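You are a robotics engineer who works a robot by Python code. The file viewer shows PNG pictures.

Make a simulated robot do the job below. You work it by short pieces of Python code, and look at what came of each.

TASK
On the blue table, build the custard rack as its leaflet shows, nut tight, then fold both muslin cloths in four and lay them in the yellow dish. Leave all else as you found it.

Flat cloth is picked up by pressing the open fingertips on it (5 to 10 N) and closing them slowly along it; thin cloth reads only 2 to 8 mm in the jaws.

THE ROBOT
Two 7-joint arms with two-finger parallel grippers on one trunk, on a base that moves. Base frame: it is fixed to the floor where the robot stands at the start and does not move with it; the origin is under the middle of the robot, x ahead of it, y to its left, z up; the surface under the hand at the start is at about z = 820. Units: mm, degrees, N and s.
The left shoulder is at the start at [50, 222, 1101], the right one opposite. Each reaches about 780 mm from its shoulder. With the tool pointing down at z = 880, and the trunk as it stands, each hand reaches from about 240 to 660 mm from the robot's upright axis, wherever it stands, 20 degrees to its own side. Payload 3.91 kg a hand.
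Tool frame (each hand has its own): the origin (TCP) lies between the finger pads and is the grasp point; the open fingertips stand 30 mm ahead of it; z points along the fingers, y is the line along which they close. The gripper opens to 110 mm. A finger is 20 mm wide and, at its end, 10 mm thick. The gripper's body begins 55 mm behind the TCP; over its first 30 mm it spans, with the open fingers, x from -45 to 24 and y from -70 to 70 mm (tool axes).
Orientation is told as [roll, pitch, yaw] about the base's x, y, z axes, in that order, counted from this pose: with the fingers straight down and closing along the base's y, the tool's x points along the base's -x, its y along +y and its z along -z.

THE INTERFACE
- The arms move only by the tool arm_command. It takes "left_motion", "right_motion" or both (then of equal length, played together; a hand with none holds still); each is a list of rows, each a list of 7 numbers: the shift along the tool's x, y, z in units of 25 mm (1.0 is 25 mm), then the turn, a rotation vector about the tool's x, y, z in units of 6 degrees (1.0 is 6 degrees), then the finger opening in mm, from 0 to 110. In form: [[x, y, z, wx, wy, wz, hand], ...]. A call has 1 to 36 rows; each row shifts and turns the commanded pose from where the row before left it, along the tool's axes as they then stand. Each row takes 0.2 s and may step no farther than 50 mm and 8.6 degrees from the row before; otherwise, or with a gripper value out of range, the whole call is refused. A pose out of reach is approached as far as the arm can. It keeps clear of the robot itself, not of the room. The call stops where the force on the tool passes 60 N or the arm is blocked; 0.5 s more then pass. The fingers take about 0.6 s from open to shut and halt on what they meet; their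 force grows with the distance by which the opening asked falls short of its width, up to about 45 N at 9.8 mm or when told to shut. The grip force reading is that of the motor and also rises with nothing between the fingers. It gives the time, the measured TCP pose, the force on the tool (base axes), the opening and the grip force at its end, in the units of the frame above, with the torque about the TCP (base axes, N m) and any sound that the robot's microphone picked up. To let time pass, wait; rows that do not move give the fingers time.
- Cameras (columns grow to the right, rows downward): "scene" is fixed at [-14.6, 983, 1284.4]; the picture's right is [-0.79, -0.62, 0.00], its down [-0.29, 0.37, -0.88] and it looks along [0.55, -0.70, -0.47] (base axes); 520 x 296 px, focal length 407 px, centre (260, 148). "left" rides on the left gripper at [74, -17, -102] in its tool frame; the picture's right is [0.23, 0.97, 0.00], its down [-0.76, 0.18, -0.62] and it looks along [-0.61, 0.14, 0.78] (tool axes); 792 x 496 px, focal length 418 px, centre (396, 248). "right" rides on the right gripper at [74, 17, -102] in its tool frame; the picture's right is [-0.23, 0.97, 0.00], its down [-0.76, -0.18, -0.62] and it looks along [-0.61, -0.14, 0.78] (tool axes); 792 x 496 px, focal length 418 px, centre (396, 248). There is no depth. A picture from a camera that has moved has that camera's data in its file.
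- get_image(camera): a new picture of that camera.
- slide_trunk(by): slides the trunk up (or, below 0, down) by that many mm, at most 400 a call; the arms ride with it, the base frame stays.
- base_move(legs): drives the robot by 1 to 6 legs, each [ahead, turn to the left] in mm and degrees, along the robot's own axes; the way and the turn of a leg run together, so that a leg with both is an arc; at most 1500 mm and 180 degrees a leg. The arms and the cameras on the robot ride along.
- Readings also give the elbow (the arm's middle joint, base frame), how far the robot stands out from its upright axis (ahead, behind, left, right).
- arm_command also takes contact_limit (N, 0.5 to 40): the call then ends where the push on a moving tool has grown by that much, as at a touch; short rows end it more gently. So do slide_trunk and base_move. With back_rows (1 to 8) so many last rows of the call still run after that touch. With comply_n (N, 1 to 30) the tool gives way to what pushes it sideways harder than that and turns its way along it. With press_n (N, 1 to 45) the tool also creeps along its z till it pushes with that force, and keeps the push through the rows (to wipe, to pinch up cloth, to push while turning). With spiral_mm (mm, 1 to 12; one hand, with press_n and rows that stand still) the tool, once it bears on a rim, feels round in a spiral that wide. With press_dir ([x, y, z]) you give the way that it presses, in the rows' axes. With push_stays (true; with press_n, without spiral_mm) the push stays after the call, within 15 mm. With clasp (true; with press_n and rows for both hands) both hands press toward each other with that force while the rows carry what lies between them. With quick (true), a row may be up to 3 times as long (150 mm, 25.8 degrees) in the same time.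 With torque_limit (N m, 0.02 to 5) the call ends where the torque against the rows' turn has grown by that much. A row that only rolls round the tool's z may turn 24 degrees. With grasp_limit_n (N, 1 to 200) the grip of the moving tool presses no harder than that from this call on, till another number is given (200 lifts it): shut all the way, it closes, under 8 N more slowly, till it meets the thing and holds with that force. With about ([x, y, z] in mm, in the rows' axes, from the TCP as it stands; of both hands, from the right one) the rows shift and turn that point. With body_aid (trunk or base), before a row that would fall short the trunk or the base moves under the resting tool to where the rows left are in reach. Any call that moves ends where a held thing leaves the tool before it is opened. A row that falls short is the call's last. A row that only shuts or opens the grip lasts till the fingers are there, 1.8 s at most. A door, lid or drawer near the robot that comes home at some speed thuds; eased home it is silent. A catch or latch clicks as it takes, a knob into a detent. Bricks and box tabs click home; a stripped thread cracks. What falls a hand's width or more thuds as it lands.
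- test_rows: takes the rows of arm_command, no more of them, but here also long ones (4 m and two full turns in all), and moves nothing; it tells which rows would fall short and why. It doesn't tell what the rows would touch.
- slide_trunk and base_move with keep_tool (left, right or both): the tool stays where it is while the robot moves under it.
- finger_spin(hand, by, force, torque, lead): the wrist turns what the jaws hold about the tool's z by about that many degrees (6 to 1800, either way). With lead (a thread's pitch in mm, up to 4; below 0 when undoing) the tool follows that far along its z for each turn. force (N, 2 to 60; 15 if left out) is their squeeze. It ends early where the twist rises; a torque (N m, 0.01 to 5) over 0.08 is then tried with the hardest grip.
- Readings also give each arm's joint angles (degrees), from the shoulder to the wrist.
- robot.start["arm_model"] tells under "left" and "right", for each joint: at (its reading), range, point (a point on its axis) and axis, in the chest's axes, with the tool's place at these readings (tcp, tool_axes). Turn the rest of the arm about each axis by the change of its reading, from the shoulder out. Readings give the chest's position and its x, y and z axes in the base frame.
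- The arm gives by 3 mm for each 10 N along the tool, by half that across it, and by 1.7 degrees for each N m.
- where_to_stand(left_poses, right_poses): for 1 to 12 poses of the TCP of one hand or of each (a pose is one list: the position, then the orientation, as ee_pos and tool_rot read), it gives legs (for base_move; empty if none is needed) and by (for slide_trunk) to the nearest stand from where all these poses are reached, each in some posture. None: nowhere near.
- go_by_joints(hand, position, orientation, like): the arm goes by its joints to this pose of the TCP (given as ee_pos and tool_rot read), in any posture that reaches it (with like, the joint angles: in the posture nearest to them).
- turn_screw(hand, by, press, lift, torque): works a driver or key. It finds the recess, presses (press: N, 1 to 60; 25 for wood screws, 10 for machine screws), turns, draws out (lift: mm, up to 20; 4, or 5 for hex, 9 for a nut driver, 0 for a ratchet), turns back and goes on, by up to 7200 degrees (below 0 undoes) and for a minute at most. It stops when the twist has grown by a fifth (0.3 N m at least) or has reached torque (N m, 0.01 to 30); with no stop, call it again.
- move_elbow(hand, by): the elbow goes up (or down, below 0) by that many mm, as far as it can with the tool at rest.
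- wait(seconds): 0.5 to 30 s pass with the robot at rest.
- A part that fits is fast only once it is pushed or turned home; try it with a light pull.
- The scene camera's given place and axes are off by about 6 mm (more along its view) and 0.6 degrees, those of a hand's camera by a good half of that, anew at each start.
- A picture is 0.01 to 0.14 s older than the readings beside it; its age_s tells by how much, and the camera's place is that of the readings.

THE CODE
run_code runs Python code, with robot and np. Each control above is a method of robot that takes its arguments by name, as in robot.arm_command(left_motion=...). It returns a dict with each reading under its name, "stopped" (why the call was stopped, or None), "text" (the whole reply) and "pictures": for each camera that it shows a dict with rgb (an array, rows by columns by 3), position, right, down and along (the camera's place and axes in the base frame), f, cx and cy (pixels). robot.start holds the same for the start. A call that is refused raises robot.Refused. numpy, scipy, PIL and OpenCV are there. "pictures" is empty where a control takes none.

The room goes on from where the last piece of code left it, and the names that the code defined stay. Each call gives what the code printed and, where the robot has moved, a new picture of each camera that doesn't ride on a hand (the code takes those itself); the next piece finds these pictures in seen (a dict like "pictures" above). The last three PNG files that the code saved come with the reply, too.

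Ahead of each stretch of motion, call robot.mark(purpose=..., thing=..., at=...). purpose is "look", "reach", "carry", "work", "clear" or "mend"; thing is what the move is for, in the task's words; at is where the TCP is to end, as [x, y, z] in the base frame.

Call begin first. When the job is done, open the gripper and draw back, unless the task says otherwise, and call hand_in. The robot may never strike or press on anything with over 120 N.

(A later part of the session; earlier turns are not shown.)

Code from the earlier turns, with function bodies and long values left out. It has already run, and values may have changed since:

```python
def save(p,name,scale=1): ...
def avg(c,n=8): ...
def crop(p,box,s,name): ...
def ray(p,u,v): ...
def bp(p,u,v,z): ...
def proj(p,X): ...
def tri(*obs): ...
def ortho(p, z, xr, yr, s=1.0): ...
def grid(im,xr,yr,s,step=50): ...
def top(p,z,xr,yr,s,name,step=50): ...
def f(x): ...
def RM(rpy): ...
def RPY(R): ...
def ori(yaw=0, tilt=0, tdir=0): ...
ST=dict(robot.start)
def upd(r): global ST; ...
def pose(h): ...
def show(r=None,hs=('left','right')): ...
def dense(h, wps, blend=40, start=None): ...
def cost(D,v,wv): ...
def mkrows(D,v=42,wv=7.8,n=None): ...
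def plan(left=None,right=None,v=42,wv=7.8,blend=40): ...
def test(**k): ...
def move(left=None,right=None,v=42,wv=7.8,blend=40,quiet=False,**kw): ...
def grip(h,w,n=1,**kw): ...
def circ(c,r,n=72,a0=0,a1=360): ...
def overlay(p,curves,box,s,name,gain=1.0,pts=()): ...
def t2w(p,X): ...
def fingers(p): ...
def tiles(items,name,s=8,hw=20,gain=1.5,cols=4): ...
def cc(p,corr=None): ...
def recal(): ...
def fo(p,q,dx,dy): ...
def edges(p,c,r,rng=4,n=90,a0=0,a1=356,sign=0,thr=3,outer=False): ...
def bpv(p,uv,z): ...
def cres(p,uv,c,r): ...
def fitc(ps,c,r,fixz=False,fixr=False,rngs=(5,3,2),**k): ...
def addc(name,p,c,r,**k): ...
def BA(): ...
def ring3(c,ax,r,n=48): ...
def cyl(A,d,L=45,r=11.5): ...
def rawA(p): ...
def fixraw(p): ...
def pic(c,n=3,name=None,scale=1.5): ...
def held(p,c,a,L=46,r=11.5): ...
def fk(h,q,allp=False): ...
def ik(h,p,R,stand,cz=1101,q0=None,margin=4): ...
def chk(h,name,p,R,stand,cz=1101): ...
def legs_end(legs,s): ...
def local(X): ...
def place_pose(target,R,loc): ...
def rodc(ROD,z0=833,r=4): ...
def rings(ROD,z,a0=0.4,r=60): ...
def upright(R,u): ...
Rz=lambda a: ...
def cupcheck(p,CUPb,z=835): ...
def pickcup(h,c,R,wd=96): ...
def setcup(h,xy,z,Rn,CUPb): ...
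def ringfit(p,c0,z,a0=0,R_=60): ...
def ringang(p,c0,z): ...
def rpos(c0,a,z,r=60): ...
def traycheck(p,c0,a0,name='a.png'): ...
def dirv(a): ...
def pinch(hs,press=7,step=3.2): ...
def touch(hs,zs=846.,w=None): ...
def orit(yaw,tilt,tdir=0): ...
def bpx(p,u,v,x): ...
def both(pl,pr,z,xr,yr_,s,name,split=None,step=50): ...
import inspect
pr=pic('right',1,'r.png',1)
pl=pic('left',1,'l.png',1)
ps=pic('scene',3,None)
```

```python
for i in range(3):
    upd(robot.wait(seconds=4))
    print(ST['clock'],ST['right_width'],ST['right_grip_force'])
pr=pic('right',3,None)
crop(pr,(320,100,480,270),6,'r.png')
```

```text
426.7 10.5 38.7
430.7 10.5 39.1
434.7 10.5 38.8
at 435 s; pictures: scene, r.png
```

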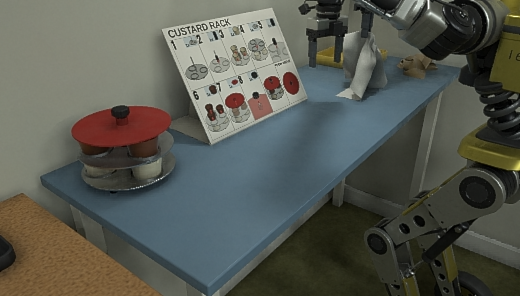

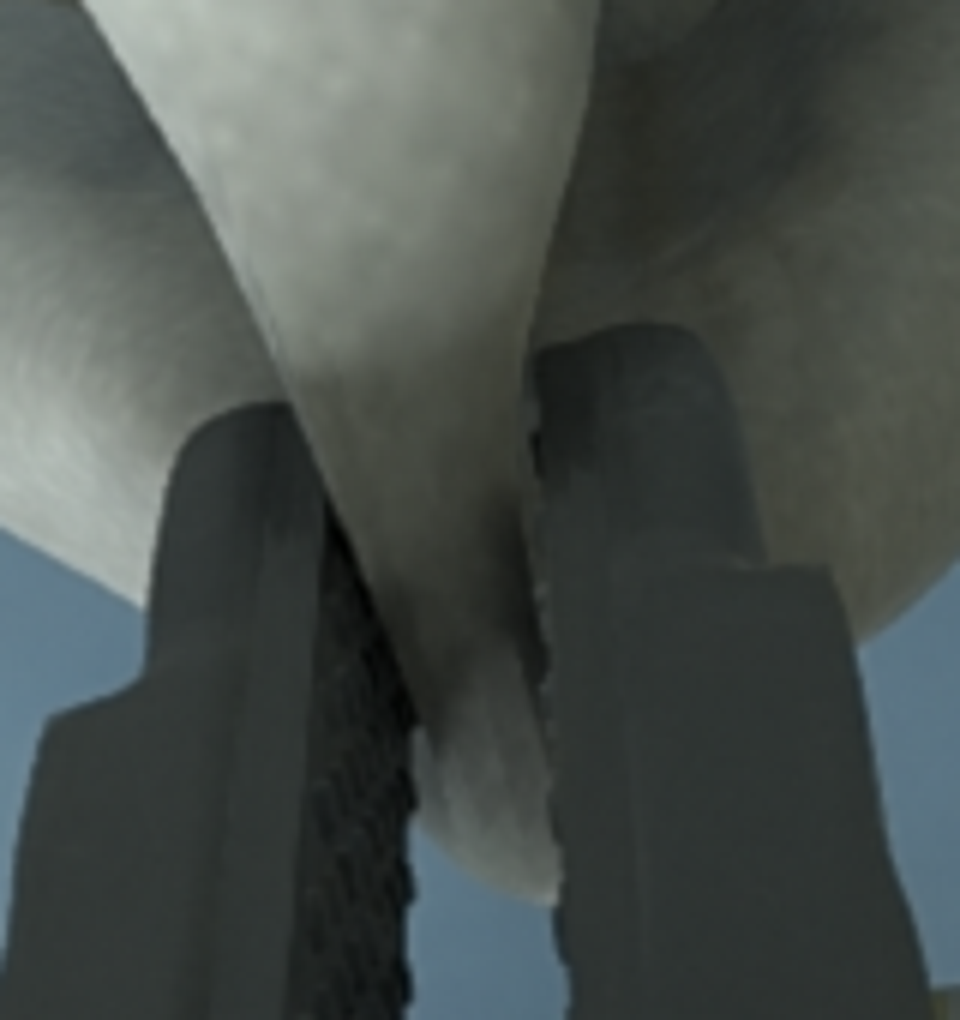

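```python
print(ST['stands out'],ST['left_joint angles'],ST['left_elbow'])
for h in ['left']:
    print([j['range'] for j in robot.start['arm_model'][h]['joints']] if 'joints' in robot.start['arm_model'][h] else robot.start['arm_model'][h].keys())
Rpre=ori(95,90,-85);print(Rpre)
t=test(left=[((540,-20,1020),ori(130,40,-85),100),((535,-70,1045),Rpre,110),((545,-195,1040),Rpre,110)])
print(t['text'][:600])
t=test(right=[((535,-250,1110),ori(178.5),0),((550,-265,1135),ori(-130),0),((550,-265,1135),ori(-86.5),0)])
print(t['text'][:600])
for stand in [(200,-250,-25),(215,-290,-25),(180,-280,-35)]:
    print(stand)
    for nm,p,R in [('a',(700,-470,1130),ori(0)),('b',(700,-600,1000),ori(0,20,-90)),('b2',(700,-600,1000),ori(0,0,-90)),('c',(700,-480,865),ori(0,30,-90)),('b180',(700,-600,1000),ori(180,20,-90)),('c180',(700,-480,865),ori(180,30,-90))]:
        chk('left',nm,np.array(p,float),R,stand)
```

```text
[510.0, 290.0, 480.0, 350.0] [131.2, 42.6, -125.8, 114.8, -64.8, 73.9, 49.4] [431.0, 232.0, 1246.0]
dict_keys(['at', 'range', 'point', 'axis', 'slides', 'tcp', 'tool_axes'])
[[ 0.  -1.   0.1]
 [-0.  -0.1 -1. ]
 [ 1.   0.  -0. ]]
19 rows: every row is in reach
every row is in reach
16 rows: every row is in reach
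every row is in reach
(200, -250, -25)
left  a              err   0.0 [ 113  -10  -88   23  -79  110 -119]
left  b              err   6.1 [  98  -19  -90   16  -75   78 -120]
left  b2             err  47.4 [  99  -19  -90   22  -84   88 -114]
left  c              err   0.0 [  81   22  -90   77  -92   56 -102]
left  b180           err   6.1 [ 98 -19 -90  16 -75  78  60]
left  c180           err   0.0 [ 84  22 -95  77 -88  53  78]
(215, -290, -25)
left  a              err   0.0 [ 117    6  -95   51  -67  105 -108]
left  b              err   0.0 [  98   -3  -88   47  -80   77 -105]
left  b2             err  17.0 [ 100  -19  -90   21  -84   94 -115]
left  c              err   0.0 [ 82  30 -92  88 -93  54 -97]
left  b180           err   0.0 [101  -3 -94  47 -74  75  74]
left  c180           err   0.0 [  98   27 -115   88  -77   39   81]
(180, -280, -35)
left  a              err   0.0 [ 113   18  -88   55  -77  110 -106]
left  b              err   0.0 [  98   11  -88   52  -81   78 -104]
left  b2             err   6.8 [ 100  -14  -96    8  -80   97 -123]
left  c              err   0.0 [ 82  43 -91  90 -92  53 -99]
left  b180           err   0.0 [ 106   10 -107   52  -63   70   73]
left  c180           err   0.0 [  95   41 -110   90  -81   43   80]
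at 435 s; pictures: scene
```

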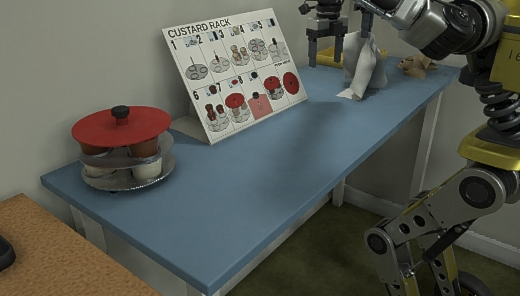

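```python
robot.mark(purpose='mend',thing='white muslin cloth',at=[550,-265,1140])
move(left=[((540,-20,1020),ori(130,40,-85),100),((532,-45,1050),Rpre,110)],
     right=[((535,-250,1125),ori(178.5),0),((545,-260,1140),ori(-135),0),((550,-265,1140),ori(-86.5),0)],v=20,wv=5)
upd(robot.wait(seconds=1))
pl=pic('left',2,'l.png',1.3)
pr=pic('right',2,'r.png',1)
ps=pic('scene',3,None)
crop(ps,(280,0,440,130),6,'s.png')
```

```text
t 440.4 stopped None base [130.6, -130.2, -10.2] chest [129.4, -131.5, 1102.5]
  left [532.6, -44.9, 1049.9] [-106.4, 90.0, -11.4] F [-2.1, 1.8, -3.7] T [-0.14, -0.01, 0.62] w 109.1 g 0.0 q [92.9, 83.0, -104.3, 124.3, 8.4, 34.1, -107.5] el [326.0, 356.0, 1100.0]
  right [550.0, -264.6, 1140.7] [0.1, 0.1, -86.6] F [-0.3, 0.9, -0.3] T [-0.25, 0.01, 0.08] w 1.9 g 45.0 q [124.5, 17.8, -96.1, 78.2, -58.6, 101.1, -42.1] el [361.0, -473.0, 1265.0]
  > left joints allow a turn about the tool's z of: [70.0, -290.0]
  > right joints allow a turn about the tool's z of: [240.0, -130.0]
at 442 s; pictures: scene, l.png, r.png, s.png
```

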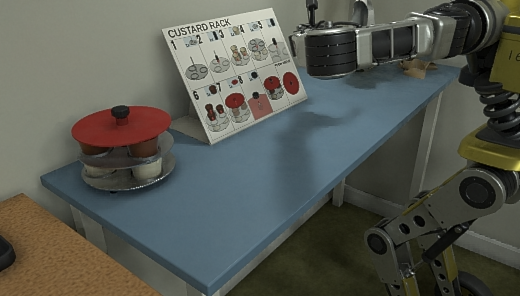

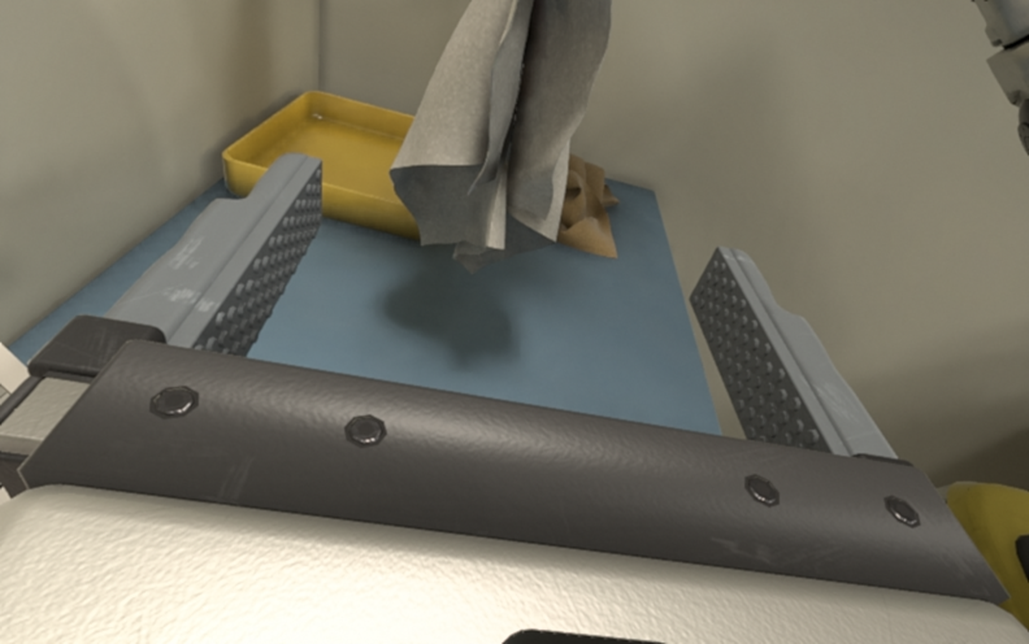

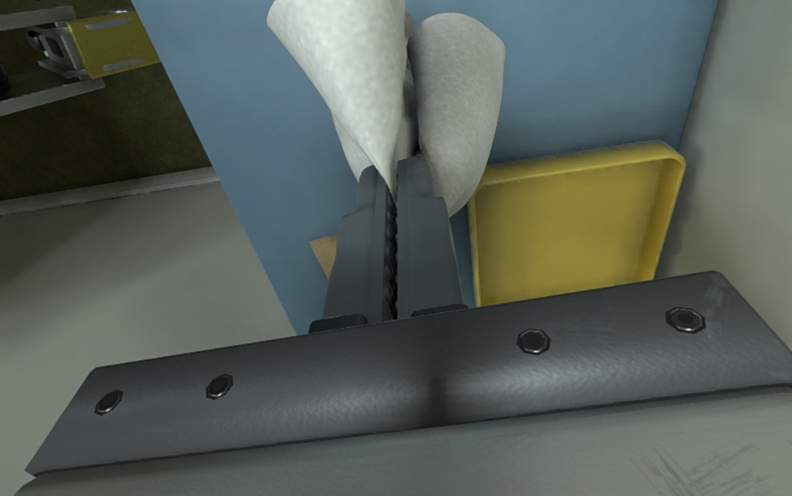

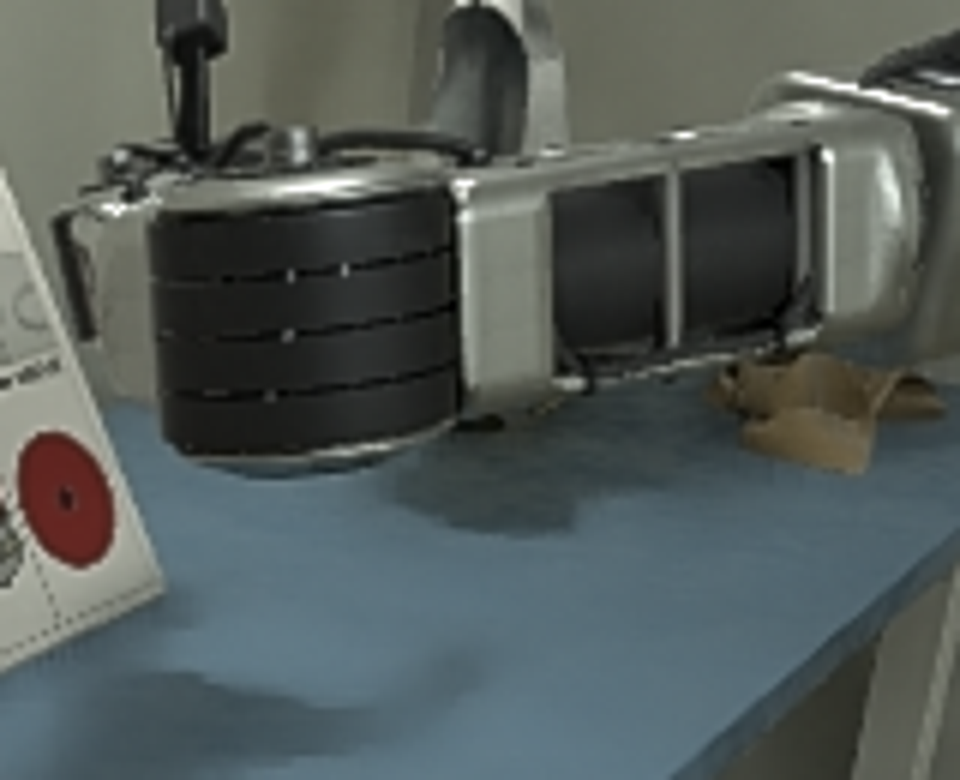

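```python
pl=pic('left',5,None)
crop(pl,(280,0,500,220),5,'l.png')
pr=pic('right',5,None)
crop(pr,(250,0,520,230),4,'r.png')
print(pl['position'],pr['position'])
for P in [(550,-265,1110),(543,-190,1110),(543,-190,1050),(543,-190,1000),(543,-190,960),(550,-265,850)]:
    print(P,proj(pl,np.array(P,float)),proj(pr,np.array(P,float)))
```

```text
[ 542.4   59.1 1123.7] [ 562.6 -190.1 1242.4]
(550, -265, 1110) [[424.2 -51.4]] [[397.6 185.7]]
(543, -190, 1110) [[432.7 -40.6]] [[321.3 -66.2]]
(543, -190, 1050) [[403.3  81.9]] [[344.8 -71.2]]
(543, -190, 1000) [[384.8 158.7]] [[355.6 -73.5]]
(543, -190, 960) [[372.8 208.8]] [[361.4 -74.7]]
(550, -265, 850) [[354.4 256.1]] [[397.6  31.6]]
at 442 s; pictures: l.png, r.png
```

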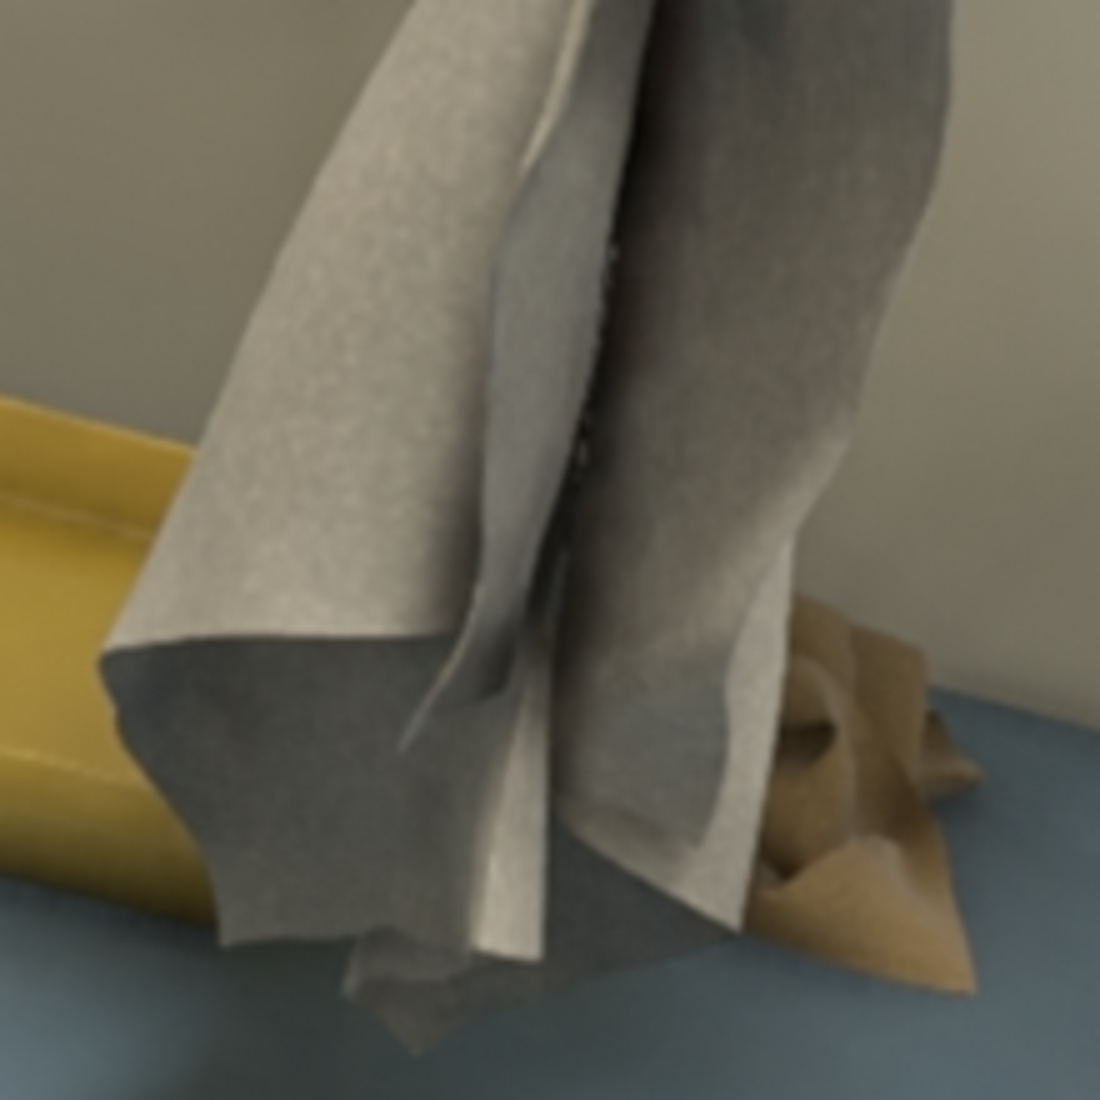

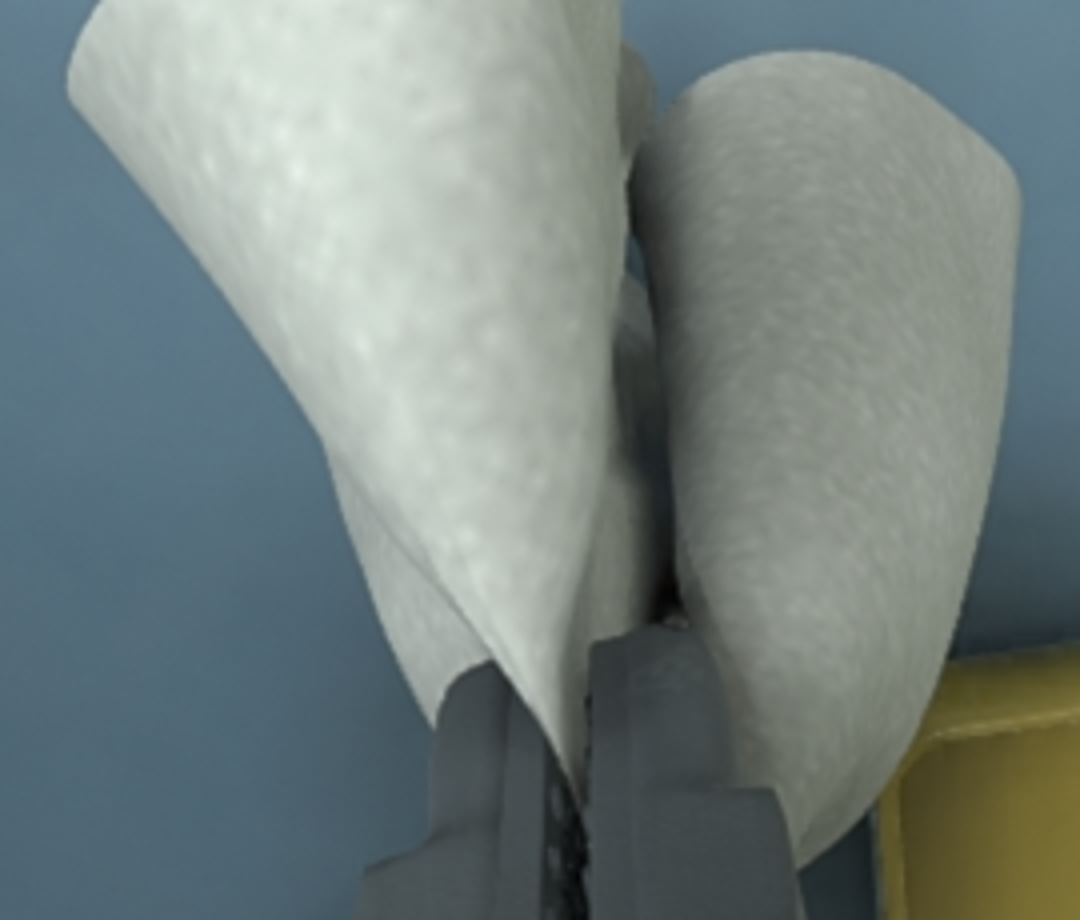

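```python
pl_a=pl
robot.mark(purpose='reach',thing='white muslin cloth',at=[553,-200,1060])
move(left=[((549,-115,1062),ori(93,90,-87),80)],v=25)
pl=pic('left',5,None)
crop(pl,(260,0,560,300),3.6,'l.png')
```

```text
t 442.9 stopped None base [130.6, -130.2, -10.2] chest [129.4, -131.5, 1105.0]
  left [548.8, -115.2, 1062.3] [-25.5, 89.9, 67.6] F [-2.6, 3.0, -4.9] T [-0.28, -0.07, 0.77] w 80.2 g 0.0 q [93.6, 68.3, -103.0, 121.2, 15.6, 25.0, -111.4] el [393.0, 320.0, 1109.0]
  > left joints allow a turn about the tool's z of: [130.0, -310.0]
Traceback (most recent call last):
  File "code111", line 5, in <module>
    crop(pl,(260,0,560,300),3.6,'l.png')
    ~~~~^^^^^^^^^^^^^^^^^^^^^^^^^^^^^^^^
  File "code2", line 13, in crop
    im=im.resize((im.width*s,im.height*s),Image.BICUBIC); im.save(name)
TypeError: 'float' object cannot be interpreted as an integer
at 443 s; pictures: scene
```

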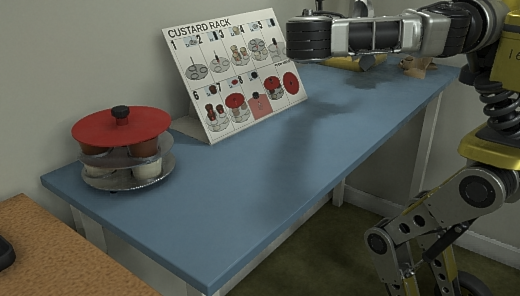

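```python
crop(pl,(260,0,560,300),4,'l.png')
```

```text
at 443 s; pictures: l.png
```

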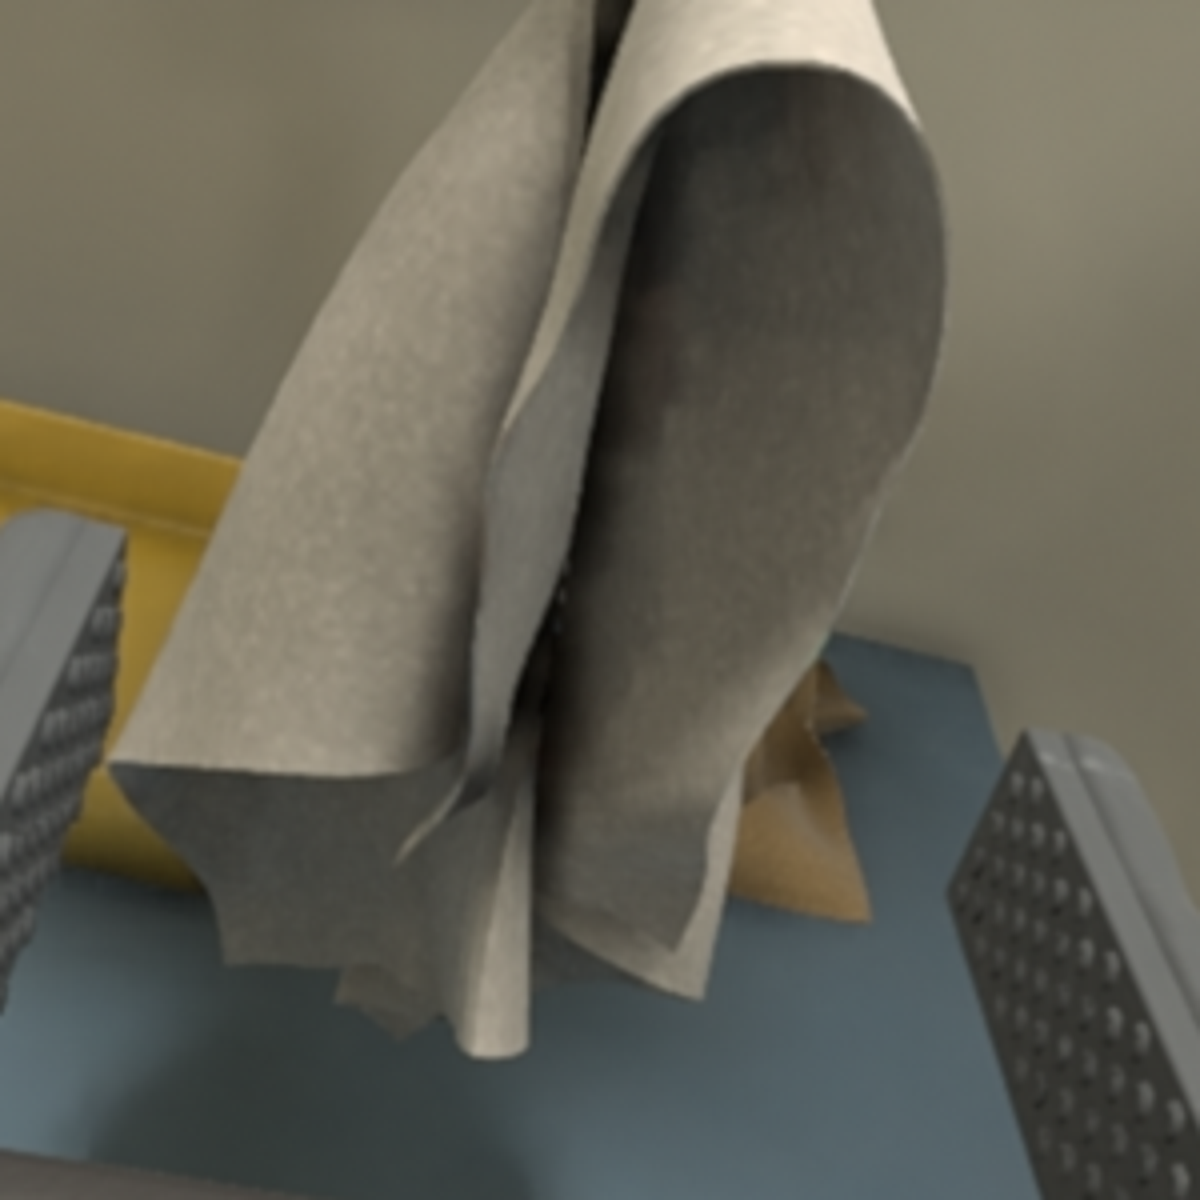

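```python
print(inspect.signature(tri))
def ray(p,u,v):
    d=np.array(p['along'])+np.array(p['right'])*(u-p['cx'])/p['f']+np.array(p['down'])*(v-p['cy'])/p['f']
    return np.array(p['position'],float),d/np.linalg.norm(d)
def tri2(p1,uv1,p2,uv2):
    o1,d1=ray(p1,*uv1);o2,d2=ray(p2,*uv2)
    s=np.linalg.lstsq(np.c_[d1,-d2],o2-o1,rcond=None)[0]
    a=o1+s[0]*d1;b=o2+s[1]*d2
    return (a+b)/2,np.linalg.norm(a-b)
A=lambda x,y:(280+x/5,y/5); B=lambda x,y:(260+x/4,y/4)
for n,a,b in [('A',(400,750),(398,862)),('B',(700,850),(678,950)),('lk',(520,170),(505,430)),('lk2',(478,590),(468,760)),('rk',(935,190),(920,420)),('rk2',(800,525),(750,750)),('lobe',(100,660),(110,765)),('c',(742,932),(703,1000)),('d',(222,945),(225,963)),('e',(417,1055),(400,1038))]:
    print(n,tri2(pl_a,A(*a),pl,B(*b)))
for y in (-190,-200,-210,-220):
    o,d=ray(pl,*B(780,63));print(y,o+d*(y-o[1])/d[1])
```

```text
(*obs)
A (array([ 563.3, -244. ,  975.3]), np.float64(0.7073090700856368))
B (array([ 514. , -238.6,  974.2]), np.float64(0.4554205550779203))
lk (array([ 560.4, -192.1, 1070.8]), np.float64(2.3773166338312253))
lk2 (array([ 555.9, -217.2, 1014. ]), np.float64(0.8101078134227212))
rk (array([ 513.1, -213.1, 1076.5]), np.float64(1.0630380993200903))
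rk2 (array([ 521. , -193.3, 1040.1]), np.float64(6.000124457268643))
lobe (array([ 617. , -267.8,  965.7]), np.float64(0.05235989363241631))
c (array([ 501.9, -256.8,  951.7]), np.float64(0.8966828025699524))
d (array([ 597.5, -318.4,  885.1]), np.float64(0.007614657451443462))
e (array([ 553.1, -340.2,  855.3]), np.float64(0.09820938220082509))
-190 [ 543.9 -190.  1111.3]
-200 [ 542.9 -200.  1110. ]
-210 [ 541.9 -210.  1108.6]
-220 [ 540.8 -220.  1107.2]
at 443 s; pictures: none, as the robot has not moved
```

```python
Rg=ori(98,107,-82)
L=[((533,-160,1037),ori(97,103,-83),80),((537,-206,1046),Rg,80)]
print(test(left=L)['text'][-200:])
move(left=L,v=18,wv=4)
pl=pic('left',3,'l.png',1.3)
pr=pic('right',3,'r.png',1)
```

```text
5 rows: every row is in reach
every row is in reach
t 445.0 stopped None base [130.6, -130.2, -10.2] chest [129.5, -131.5, 1102.4]
  left [536.6, -206.3, 1045.5] [-179.8, 72.7, -81.9] F [-0.3, 1.3, -3.8] T [-0.09, 0.08, 0.45] w 80.2 g 0.0 q [50.0, 46.8, -66.9, 119.2, 35.9, 12.9, -151.4] el [424.0, 248.0, 969.0]
  > left joints allow a turn about the tool's z of: [120.0, -350.0]
at 445 s; pictures: scene, l.png, r.png
```

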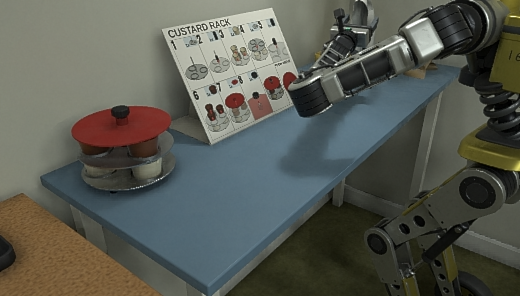

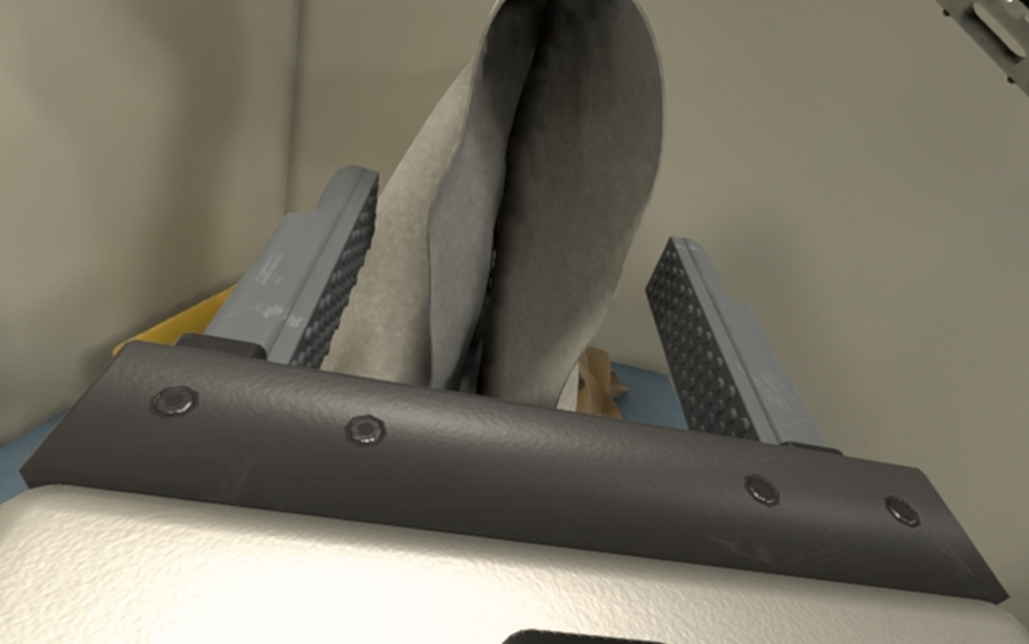

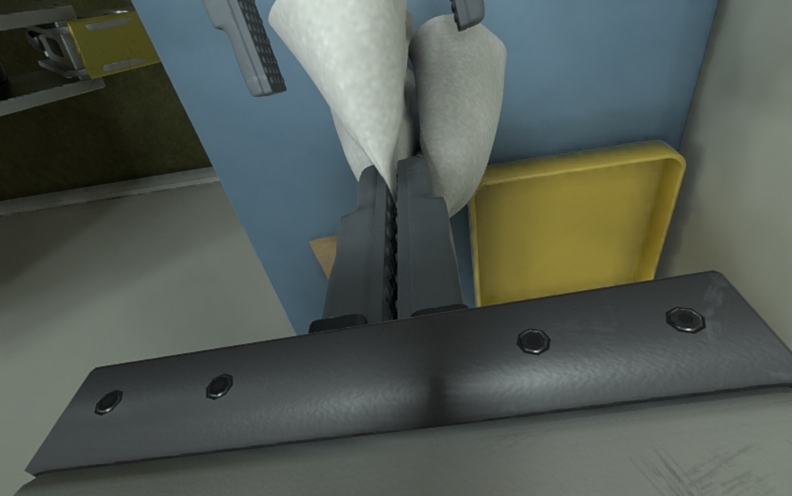

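```python
robot.mark(purpose='work',thing='white muslin cloth',at=[537,-206,1046])
r=robot.arm_command(left_motion=[[0,0,0,0,0,0,w] for w in (68,56,46,36,27,18,9,0,0)]);upd(r);show(r,['left'])
pl=pic('left',3,'l.png',1.3)
pr=pic('right',3,'r.png',1)
```

```text
t 447.9 stopped None base [130.6, -130.2, -10.2] chest [129.4, -131.5, 1102.5]
  left [536.8, -206.3, 1045.5] [-179.7, 72.7, -81.8] F [-0.3, 1.3, -3.9] T [-0.1, 0.08, 0.44] w 2.2 g 45.4 q [50.0, 46.7, -66.9, 119.2, 35.9, 12.9, -151.5] el [424.0, 248.0, 969.0]
  > left joints allow a turn about the tool's z of: [120.0, -350.0]
at 448 s; pictures: scene, l.png, r.png
```

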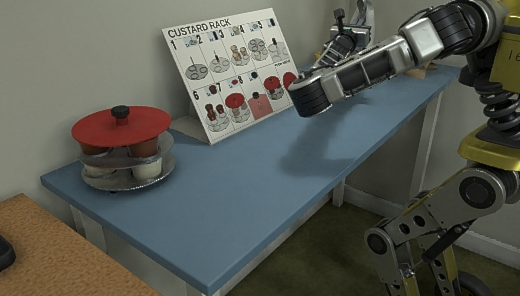

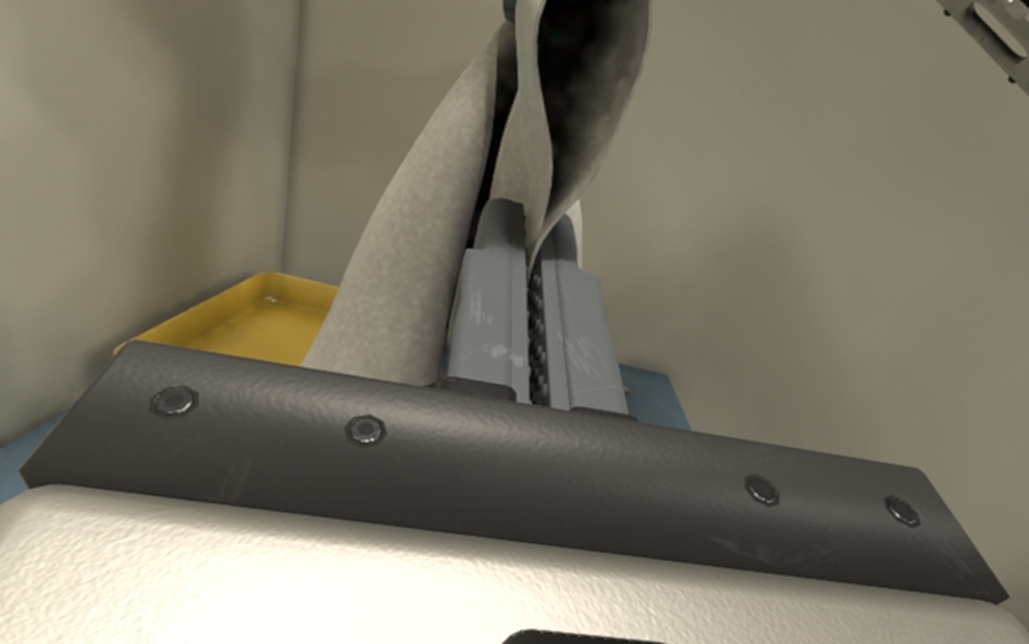

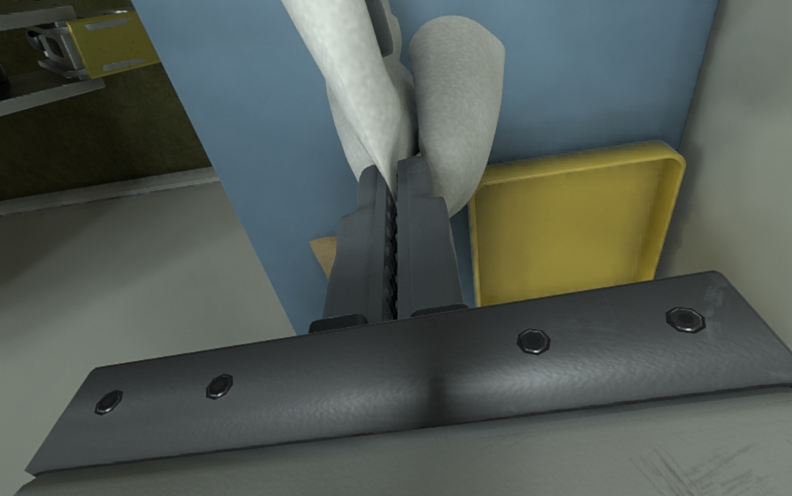

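```python
from scipy.spatial.transform import Rotation as Rot
def rows_from(h,poses):
    p,R=pose(h);out=[]
    for q,Q,w in poses:
        q=np.array(q,float)
        out.append(list(R.T@(q-p)/25)+list(np.degrees(Rot.from_matrix(R.T@Q).as_rotvec())/6)+[float(w)])
        p,R=q,Q
    return out
pL,RL=pose('left');pR,RR=pose('right')
c=pL+30*RL[:,2]
ax=np.array([np.cos(np.radians(8)),np.sin(np.radians(8)),0])
PL=[];PR=[]
n=9
for i in range(1,n+1):
    s=i/n;Q=Rot.from_rotvec(ax*np.radians(48*s)).as_matrix();d=np.array([0,0,75*s])
    PL.append((c+d+Q@(pL-c),Q@RL,0));PR.append((c+d+Q@(pR-c),Q@RR,0))
rl,rr=rows_from('left',PL),rows_from('right',PR)
t=robot.test_rows(left_motion=rl,right_motion=rr);print(t['text'][:500])
print(PL[-1][0],PR[-1][0])
if 'every row' in t['text']:
    robot.mark(purpose='mend',thing='white muslin cloth',at=[float(x) for x in PL[-1][0]])
    r=robot.arm_command(left_motion=rl,right_motion=rr);upd(r);show(r,['left','right'])
    pl=pic('left',2,'l.png',1)
```

```text
every row is in reach
[ 537.2 -209.1 1144.7] [ 557.8 -318.  1163.9]
t 450.2 stopped None base [130.6, -130.2, -10.2] chest [129.4, -131.3, 1103.3]
  left [537.0, -208.7, 1144.9] [0.1, 59.0, 98.1] F [0.0, 1.6, -2.3] T [-0.07, -0.07, 0.13] w 2.2 g 44.6 q [158.9, 23.1, -146.6, 114.6, 38.8, 24.4, -86.4] el [352.0, 162.0, 1357.0]
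  right [557.8, -317.8, 1163.9] [-5.0, 48.0, -89.1] F [1.8, 1.2, 0.9] T [-0.3, 0.38, 0.29] w 1.9 g 44.7 q [108.3, 39.2, -82.8, 75.8, -36.2, 89.4, -55.7] el [334.0, -570.0, 1182.0]
  > left joints allow a turn about the tool's z of: [170.0, -260.0]
  > right joints allow a turn about the tool's z of: [260.0, -130.0]
at 451 s; pictures: scene, l.png
```

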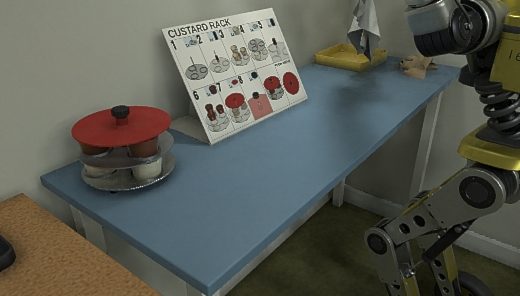

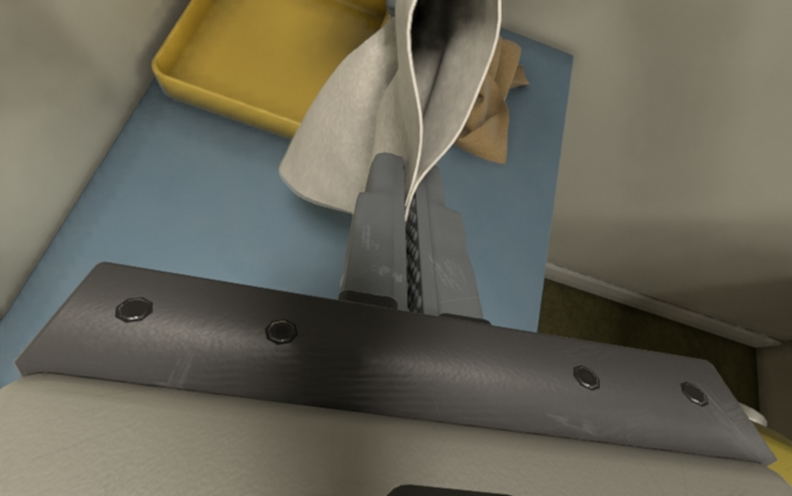

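```python
pR,RR=pose('right')
robot.mark(purpose='clear',thing='white muslin cloth',at=[480,-430,1110])
r=robot.arm_command(right_motion=[[0,0,0,0,0,0,20],[0,0,-0.4,0,0,0,40],[0,0,-0.8,0,0,0,55]]);upd(r)
L=[((545,-215,1160),ori(98),0)]
Rr=[((535,-385,1185),ori(-100,48,80),70),((470,-430,1110),ori(-115,50,65),80)]
t=test(left=L,right=Rr);print(t['text'][:300])
move(left=L,right=Rr,v=25,wv=5)
upd(robot.wait(seconds=1))
pl=pic('left',2,'l.png',1)
pr=pic('right',2,'r.png',1.3)
ps=pic('scene',3,None)
crop(ps,(280,0,440,130),6,'s.png')
```

```text
9 rows: every row is in reach
every row is in reach
t 455.5 stopped None base [130.6, -130.2, -10.2] chest [129.5, -131.4, 1103.8]
  left [545.7, -215.1, 1160.1] [0.3, 0.0, 98.0] F [-1.2, 1.6, -0.6] T [-0.17, -0.02, 0.1] w 0.0 g 34.9 q [147.8, -2.2, -131.2, 69.5, -22.1, 86.9, -25.6] el [381.0, 21.0, 1348.0]
  right [470.6, -430.2, 1110.2] [0.1, 49.9, -114.7] F [0.7, 1.1, 0.4] T [-0.28, 0.28, 0.22] w 78.6 g 0.0 q [108.2, 79.1, -84.6, 111.6, -45.9, 71.2, -40.3] el [157.0, -656.0, 1129.0]
  > left joints allow a turn about the tool's z of: [170.0, -200.0]
  > right joints allow a turn about the tool's z of: [210.0, -130.0]
at 456 s; pictures: scene, l.png, r.png, s.png
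```

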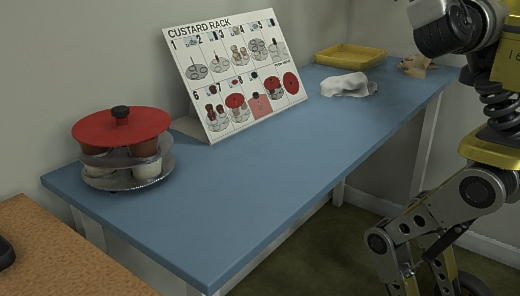

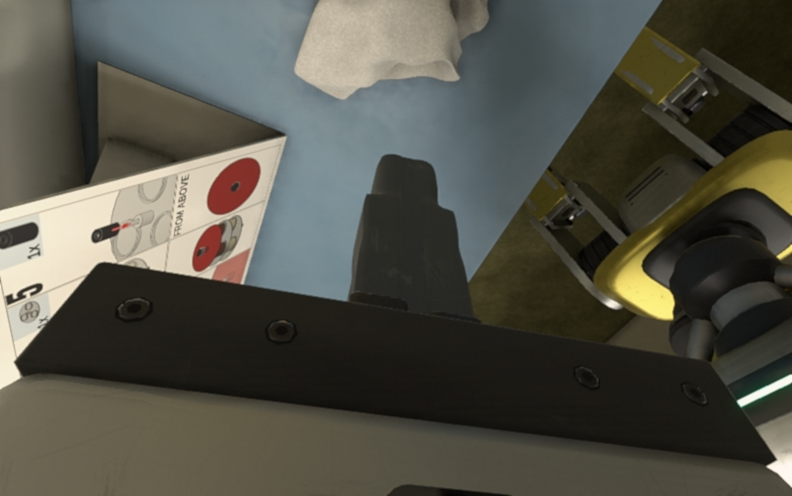

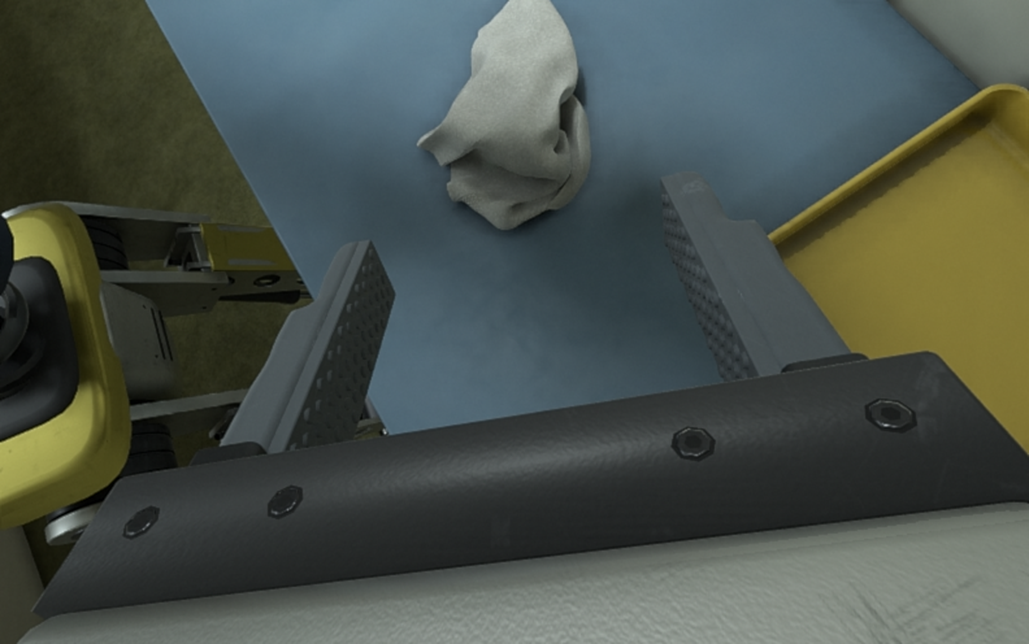

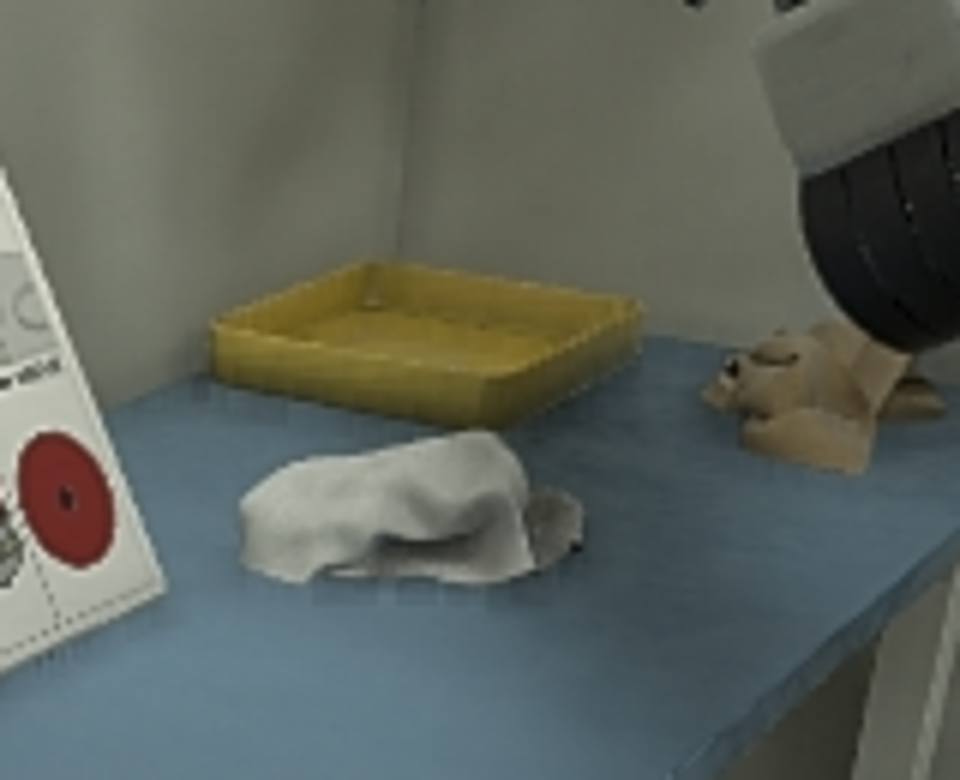

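```python
pr=pic('right',5,None);pl=pic('left',5,None)
crop(pr,(300,0,480,190),6,'r.png')
crop(pl,(280,0,510,115),5,'l.png')
top(pr,835,(440,660),(-340,-120),4,'t.png',step=25)
```

```text
at 456 s; pictures: r.png, l.png, t.png
```

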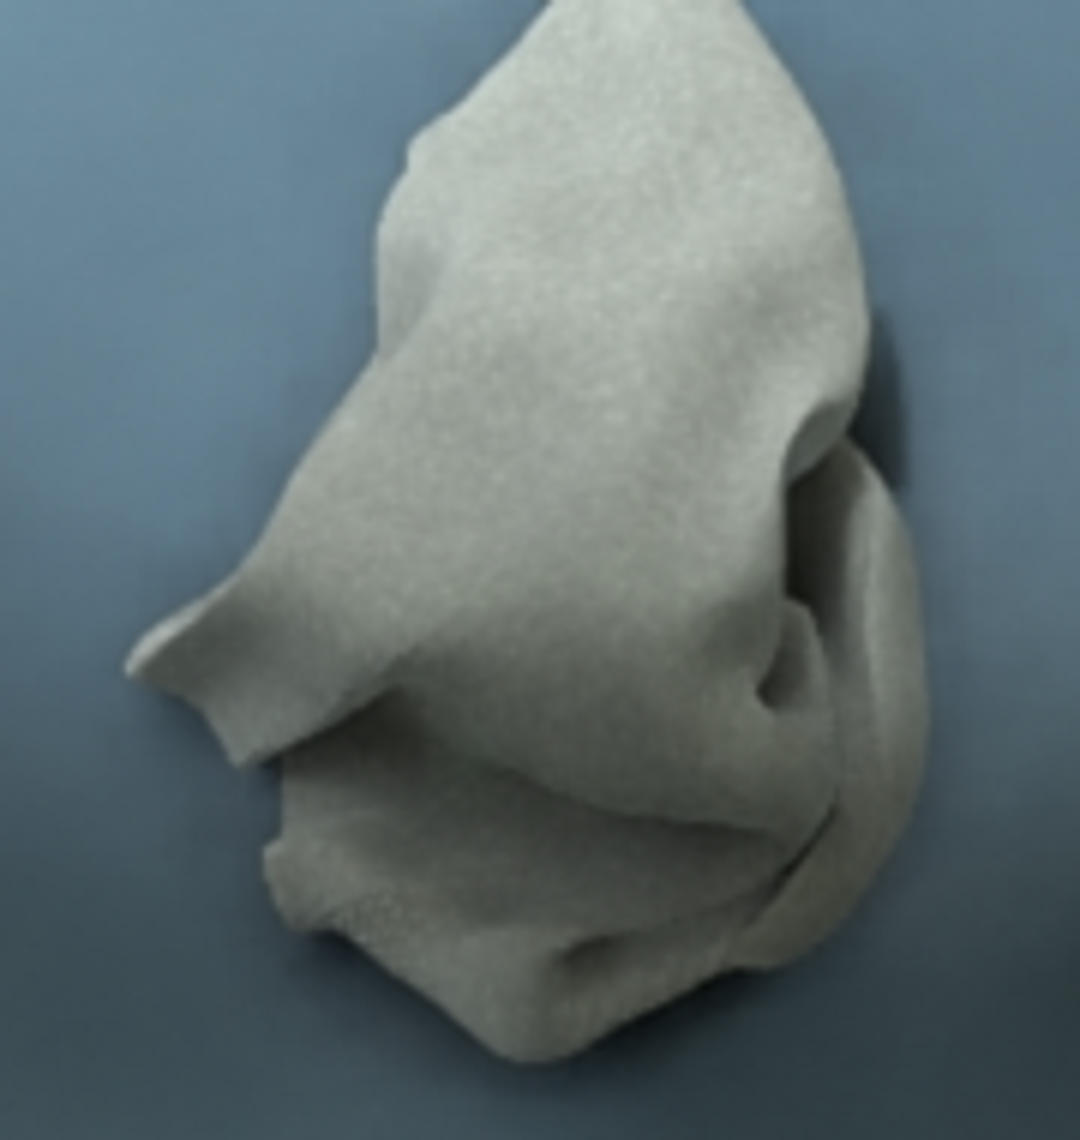

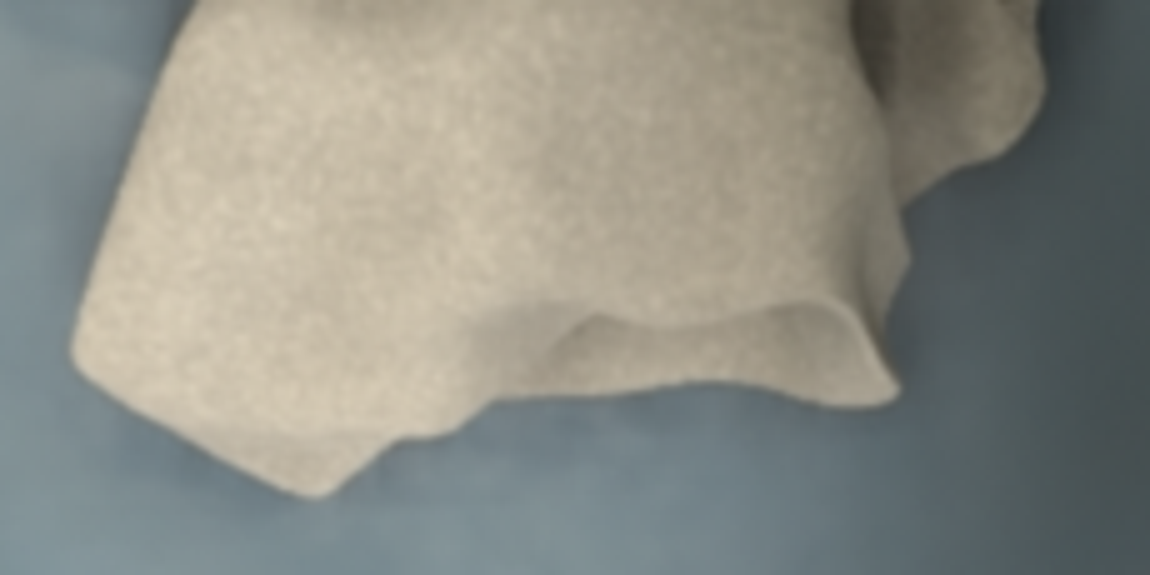

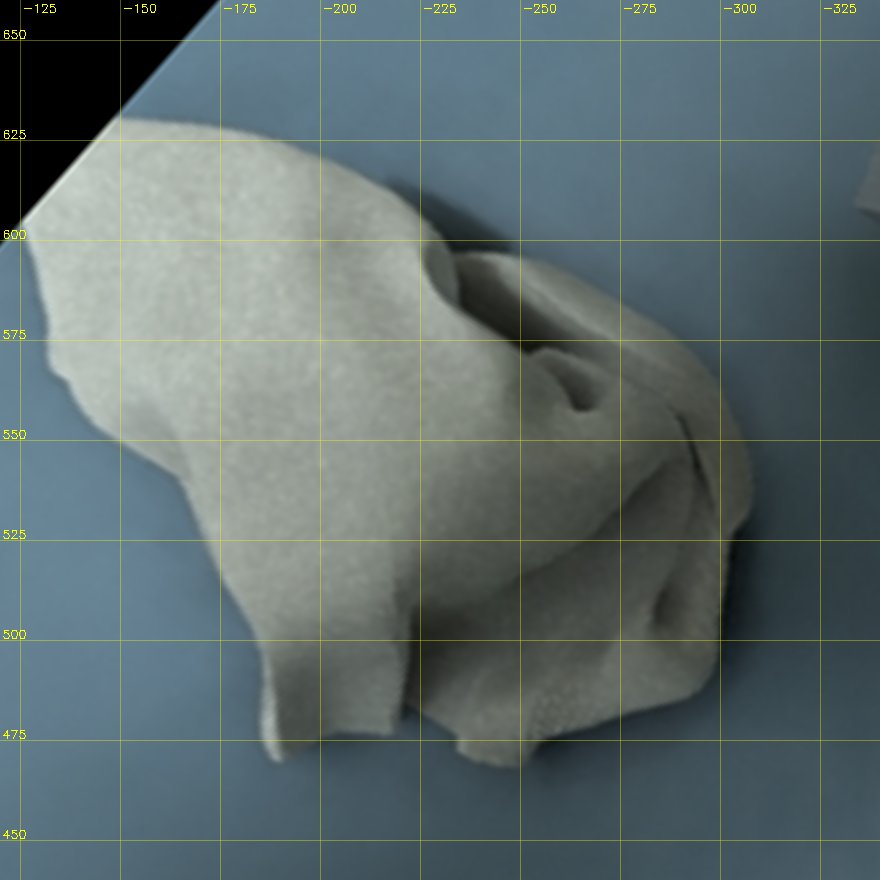

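```python
ps=pic('scene',6,None)
crop(ps,(312,60,388,108),14,'s.png')
Rr_=lambda x,y:(300+x/6,y/6); Ll_=lambda x,y:(280+x/5,y/5)
for n,a,b in [('tip',(128,668),(898,390)),('p2',(240,768),(908,262)),('p3',(410,150),(440,435)),('p4',(378,355),(550,365)),('p5',(265,850),(1000,155)),('p6',(240,572),(820,300))]:
    P,e=tri2(pr,Rr_(*a),pl,Ll_(*b));print(n,P,e,(proj(ps,P)[0]-[312,60])*14)
for uv in [(75,355),(318,497)]:
    P=bp(pl,*Ll_(*uv),825);print(P,(proj(ps,P)[0]-[312,60])*14)
```

```text
tip [ 470.3 -190.5  837.8] 0.5174802784195932 [801.4 453.3]
p2 [ 476.3 -210.   822.3] 1.9314161708529718 [805.2 488.6]
p3 [ 556.  -162.1  871.6] 6.545571657552832 [414.9 267.9]
p4 [ 537.4 -172.7  845.5] 2.397089840060606 [499.4 381.5]
p5 [ 471.8 -235.   836.5] 1.470708576398648 [877.1 404.7]
p6 [ 495.8 -204.4  861. ] 0.8218497369596638 [735.9 316.6]
[ 623.9 -133.7  825. ] [ 80.2 433.4]
[ 570.2 -124.1  825. ] [261.4 493.9]
at 456 s; pictures: s.png
```

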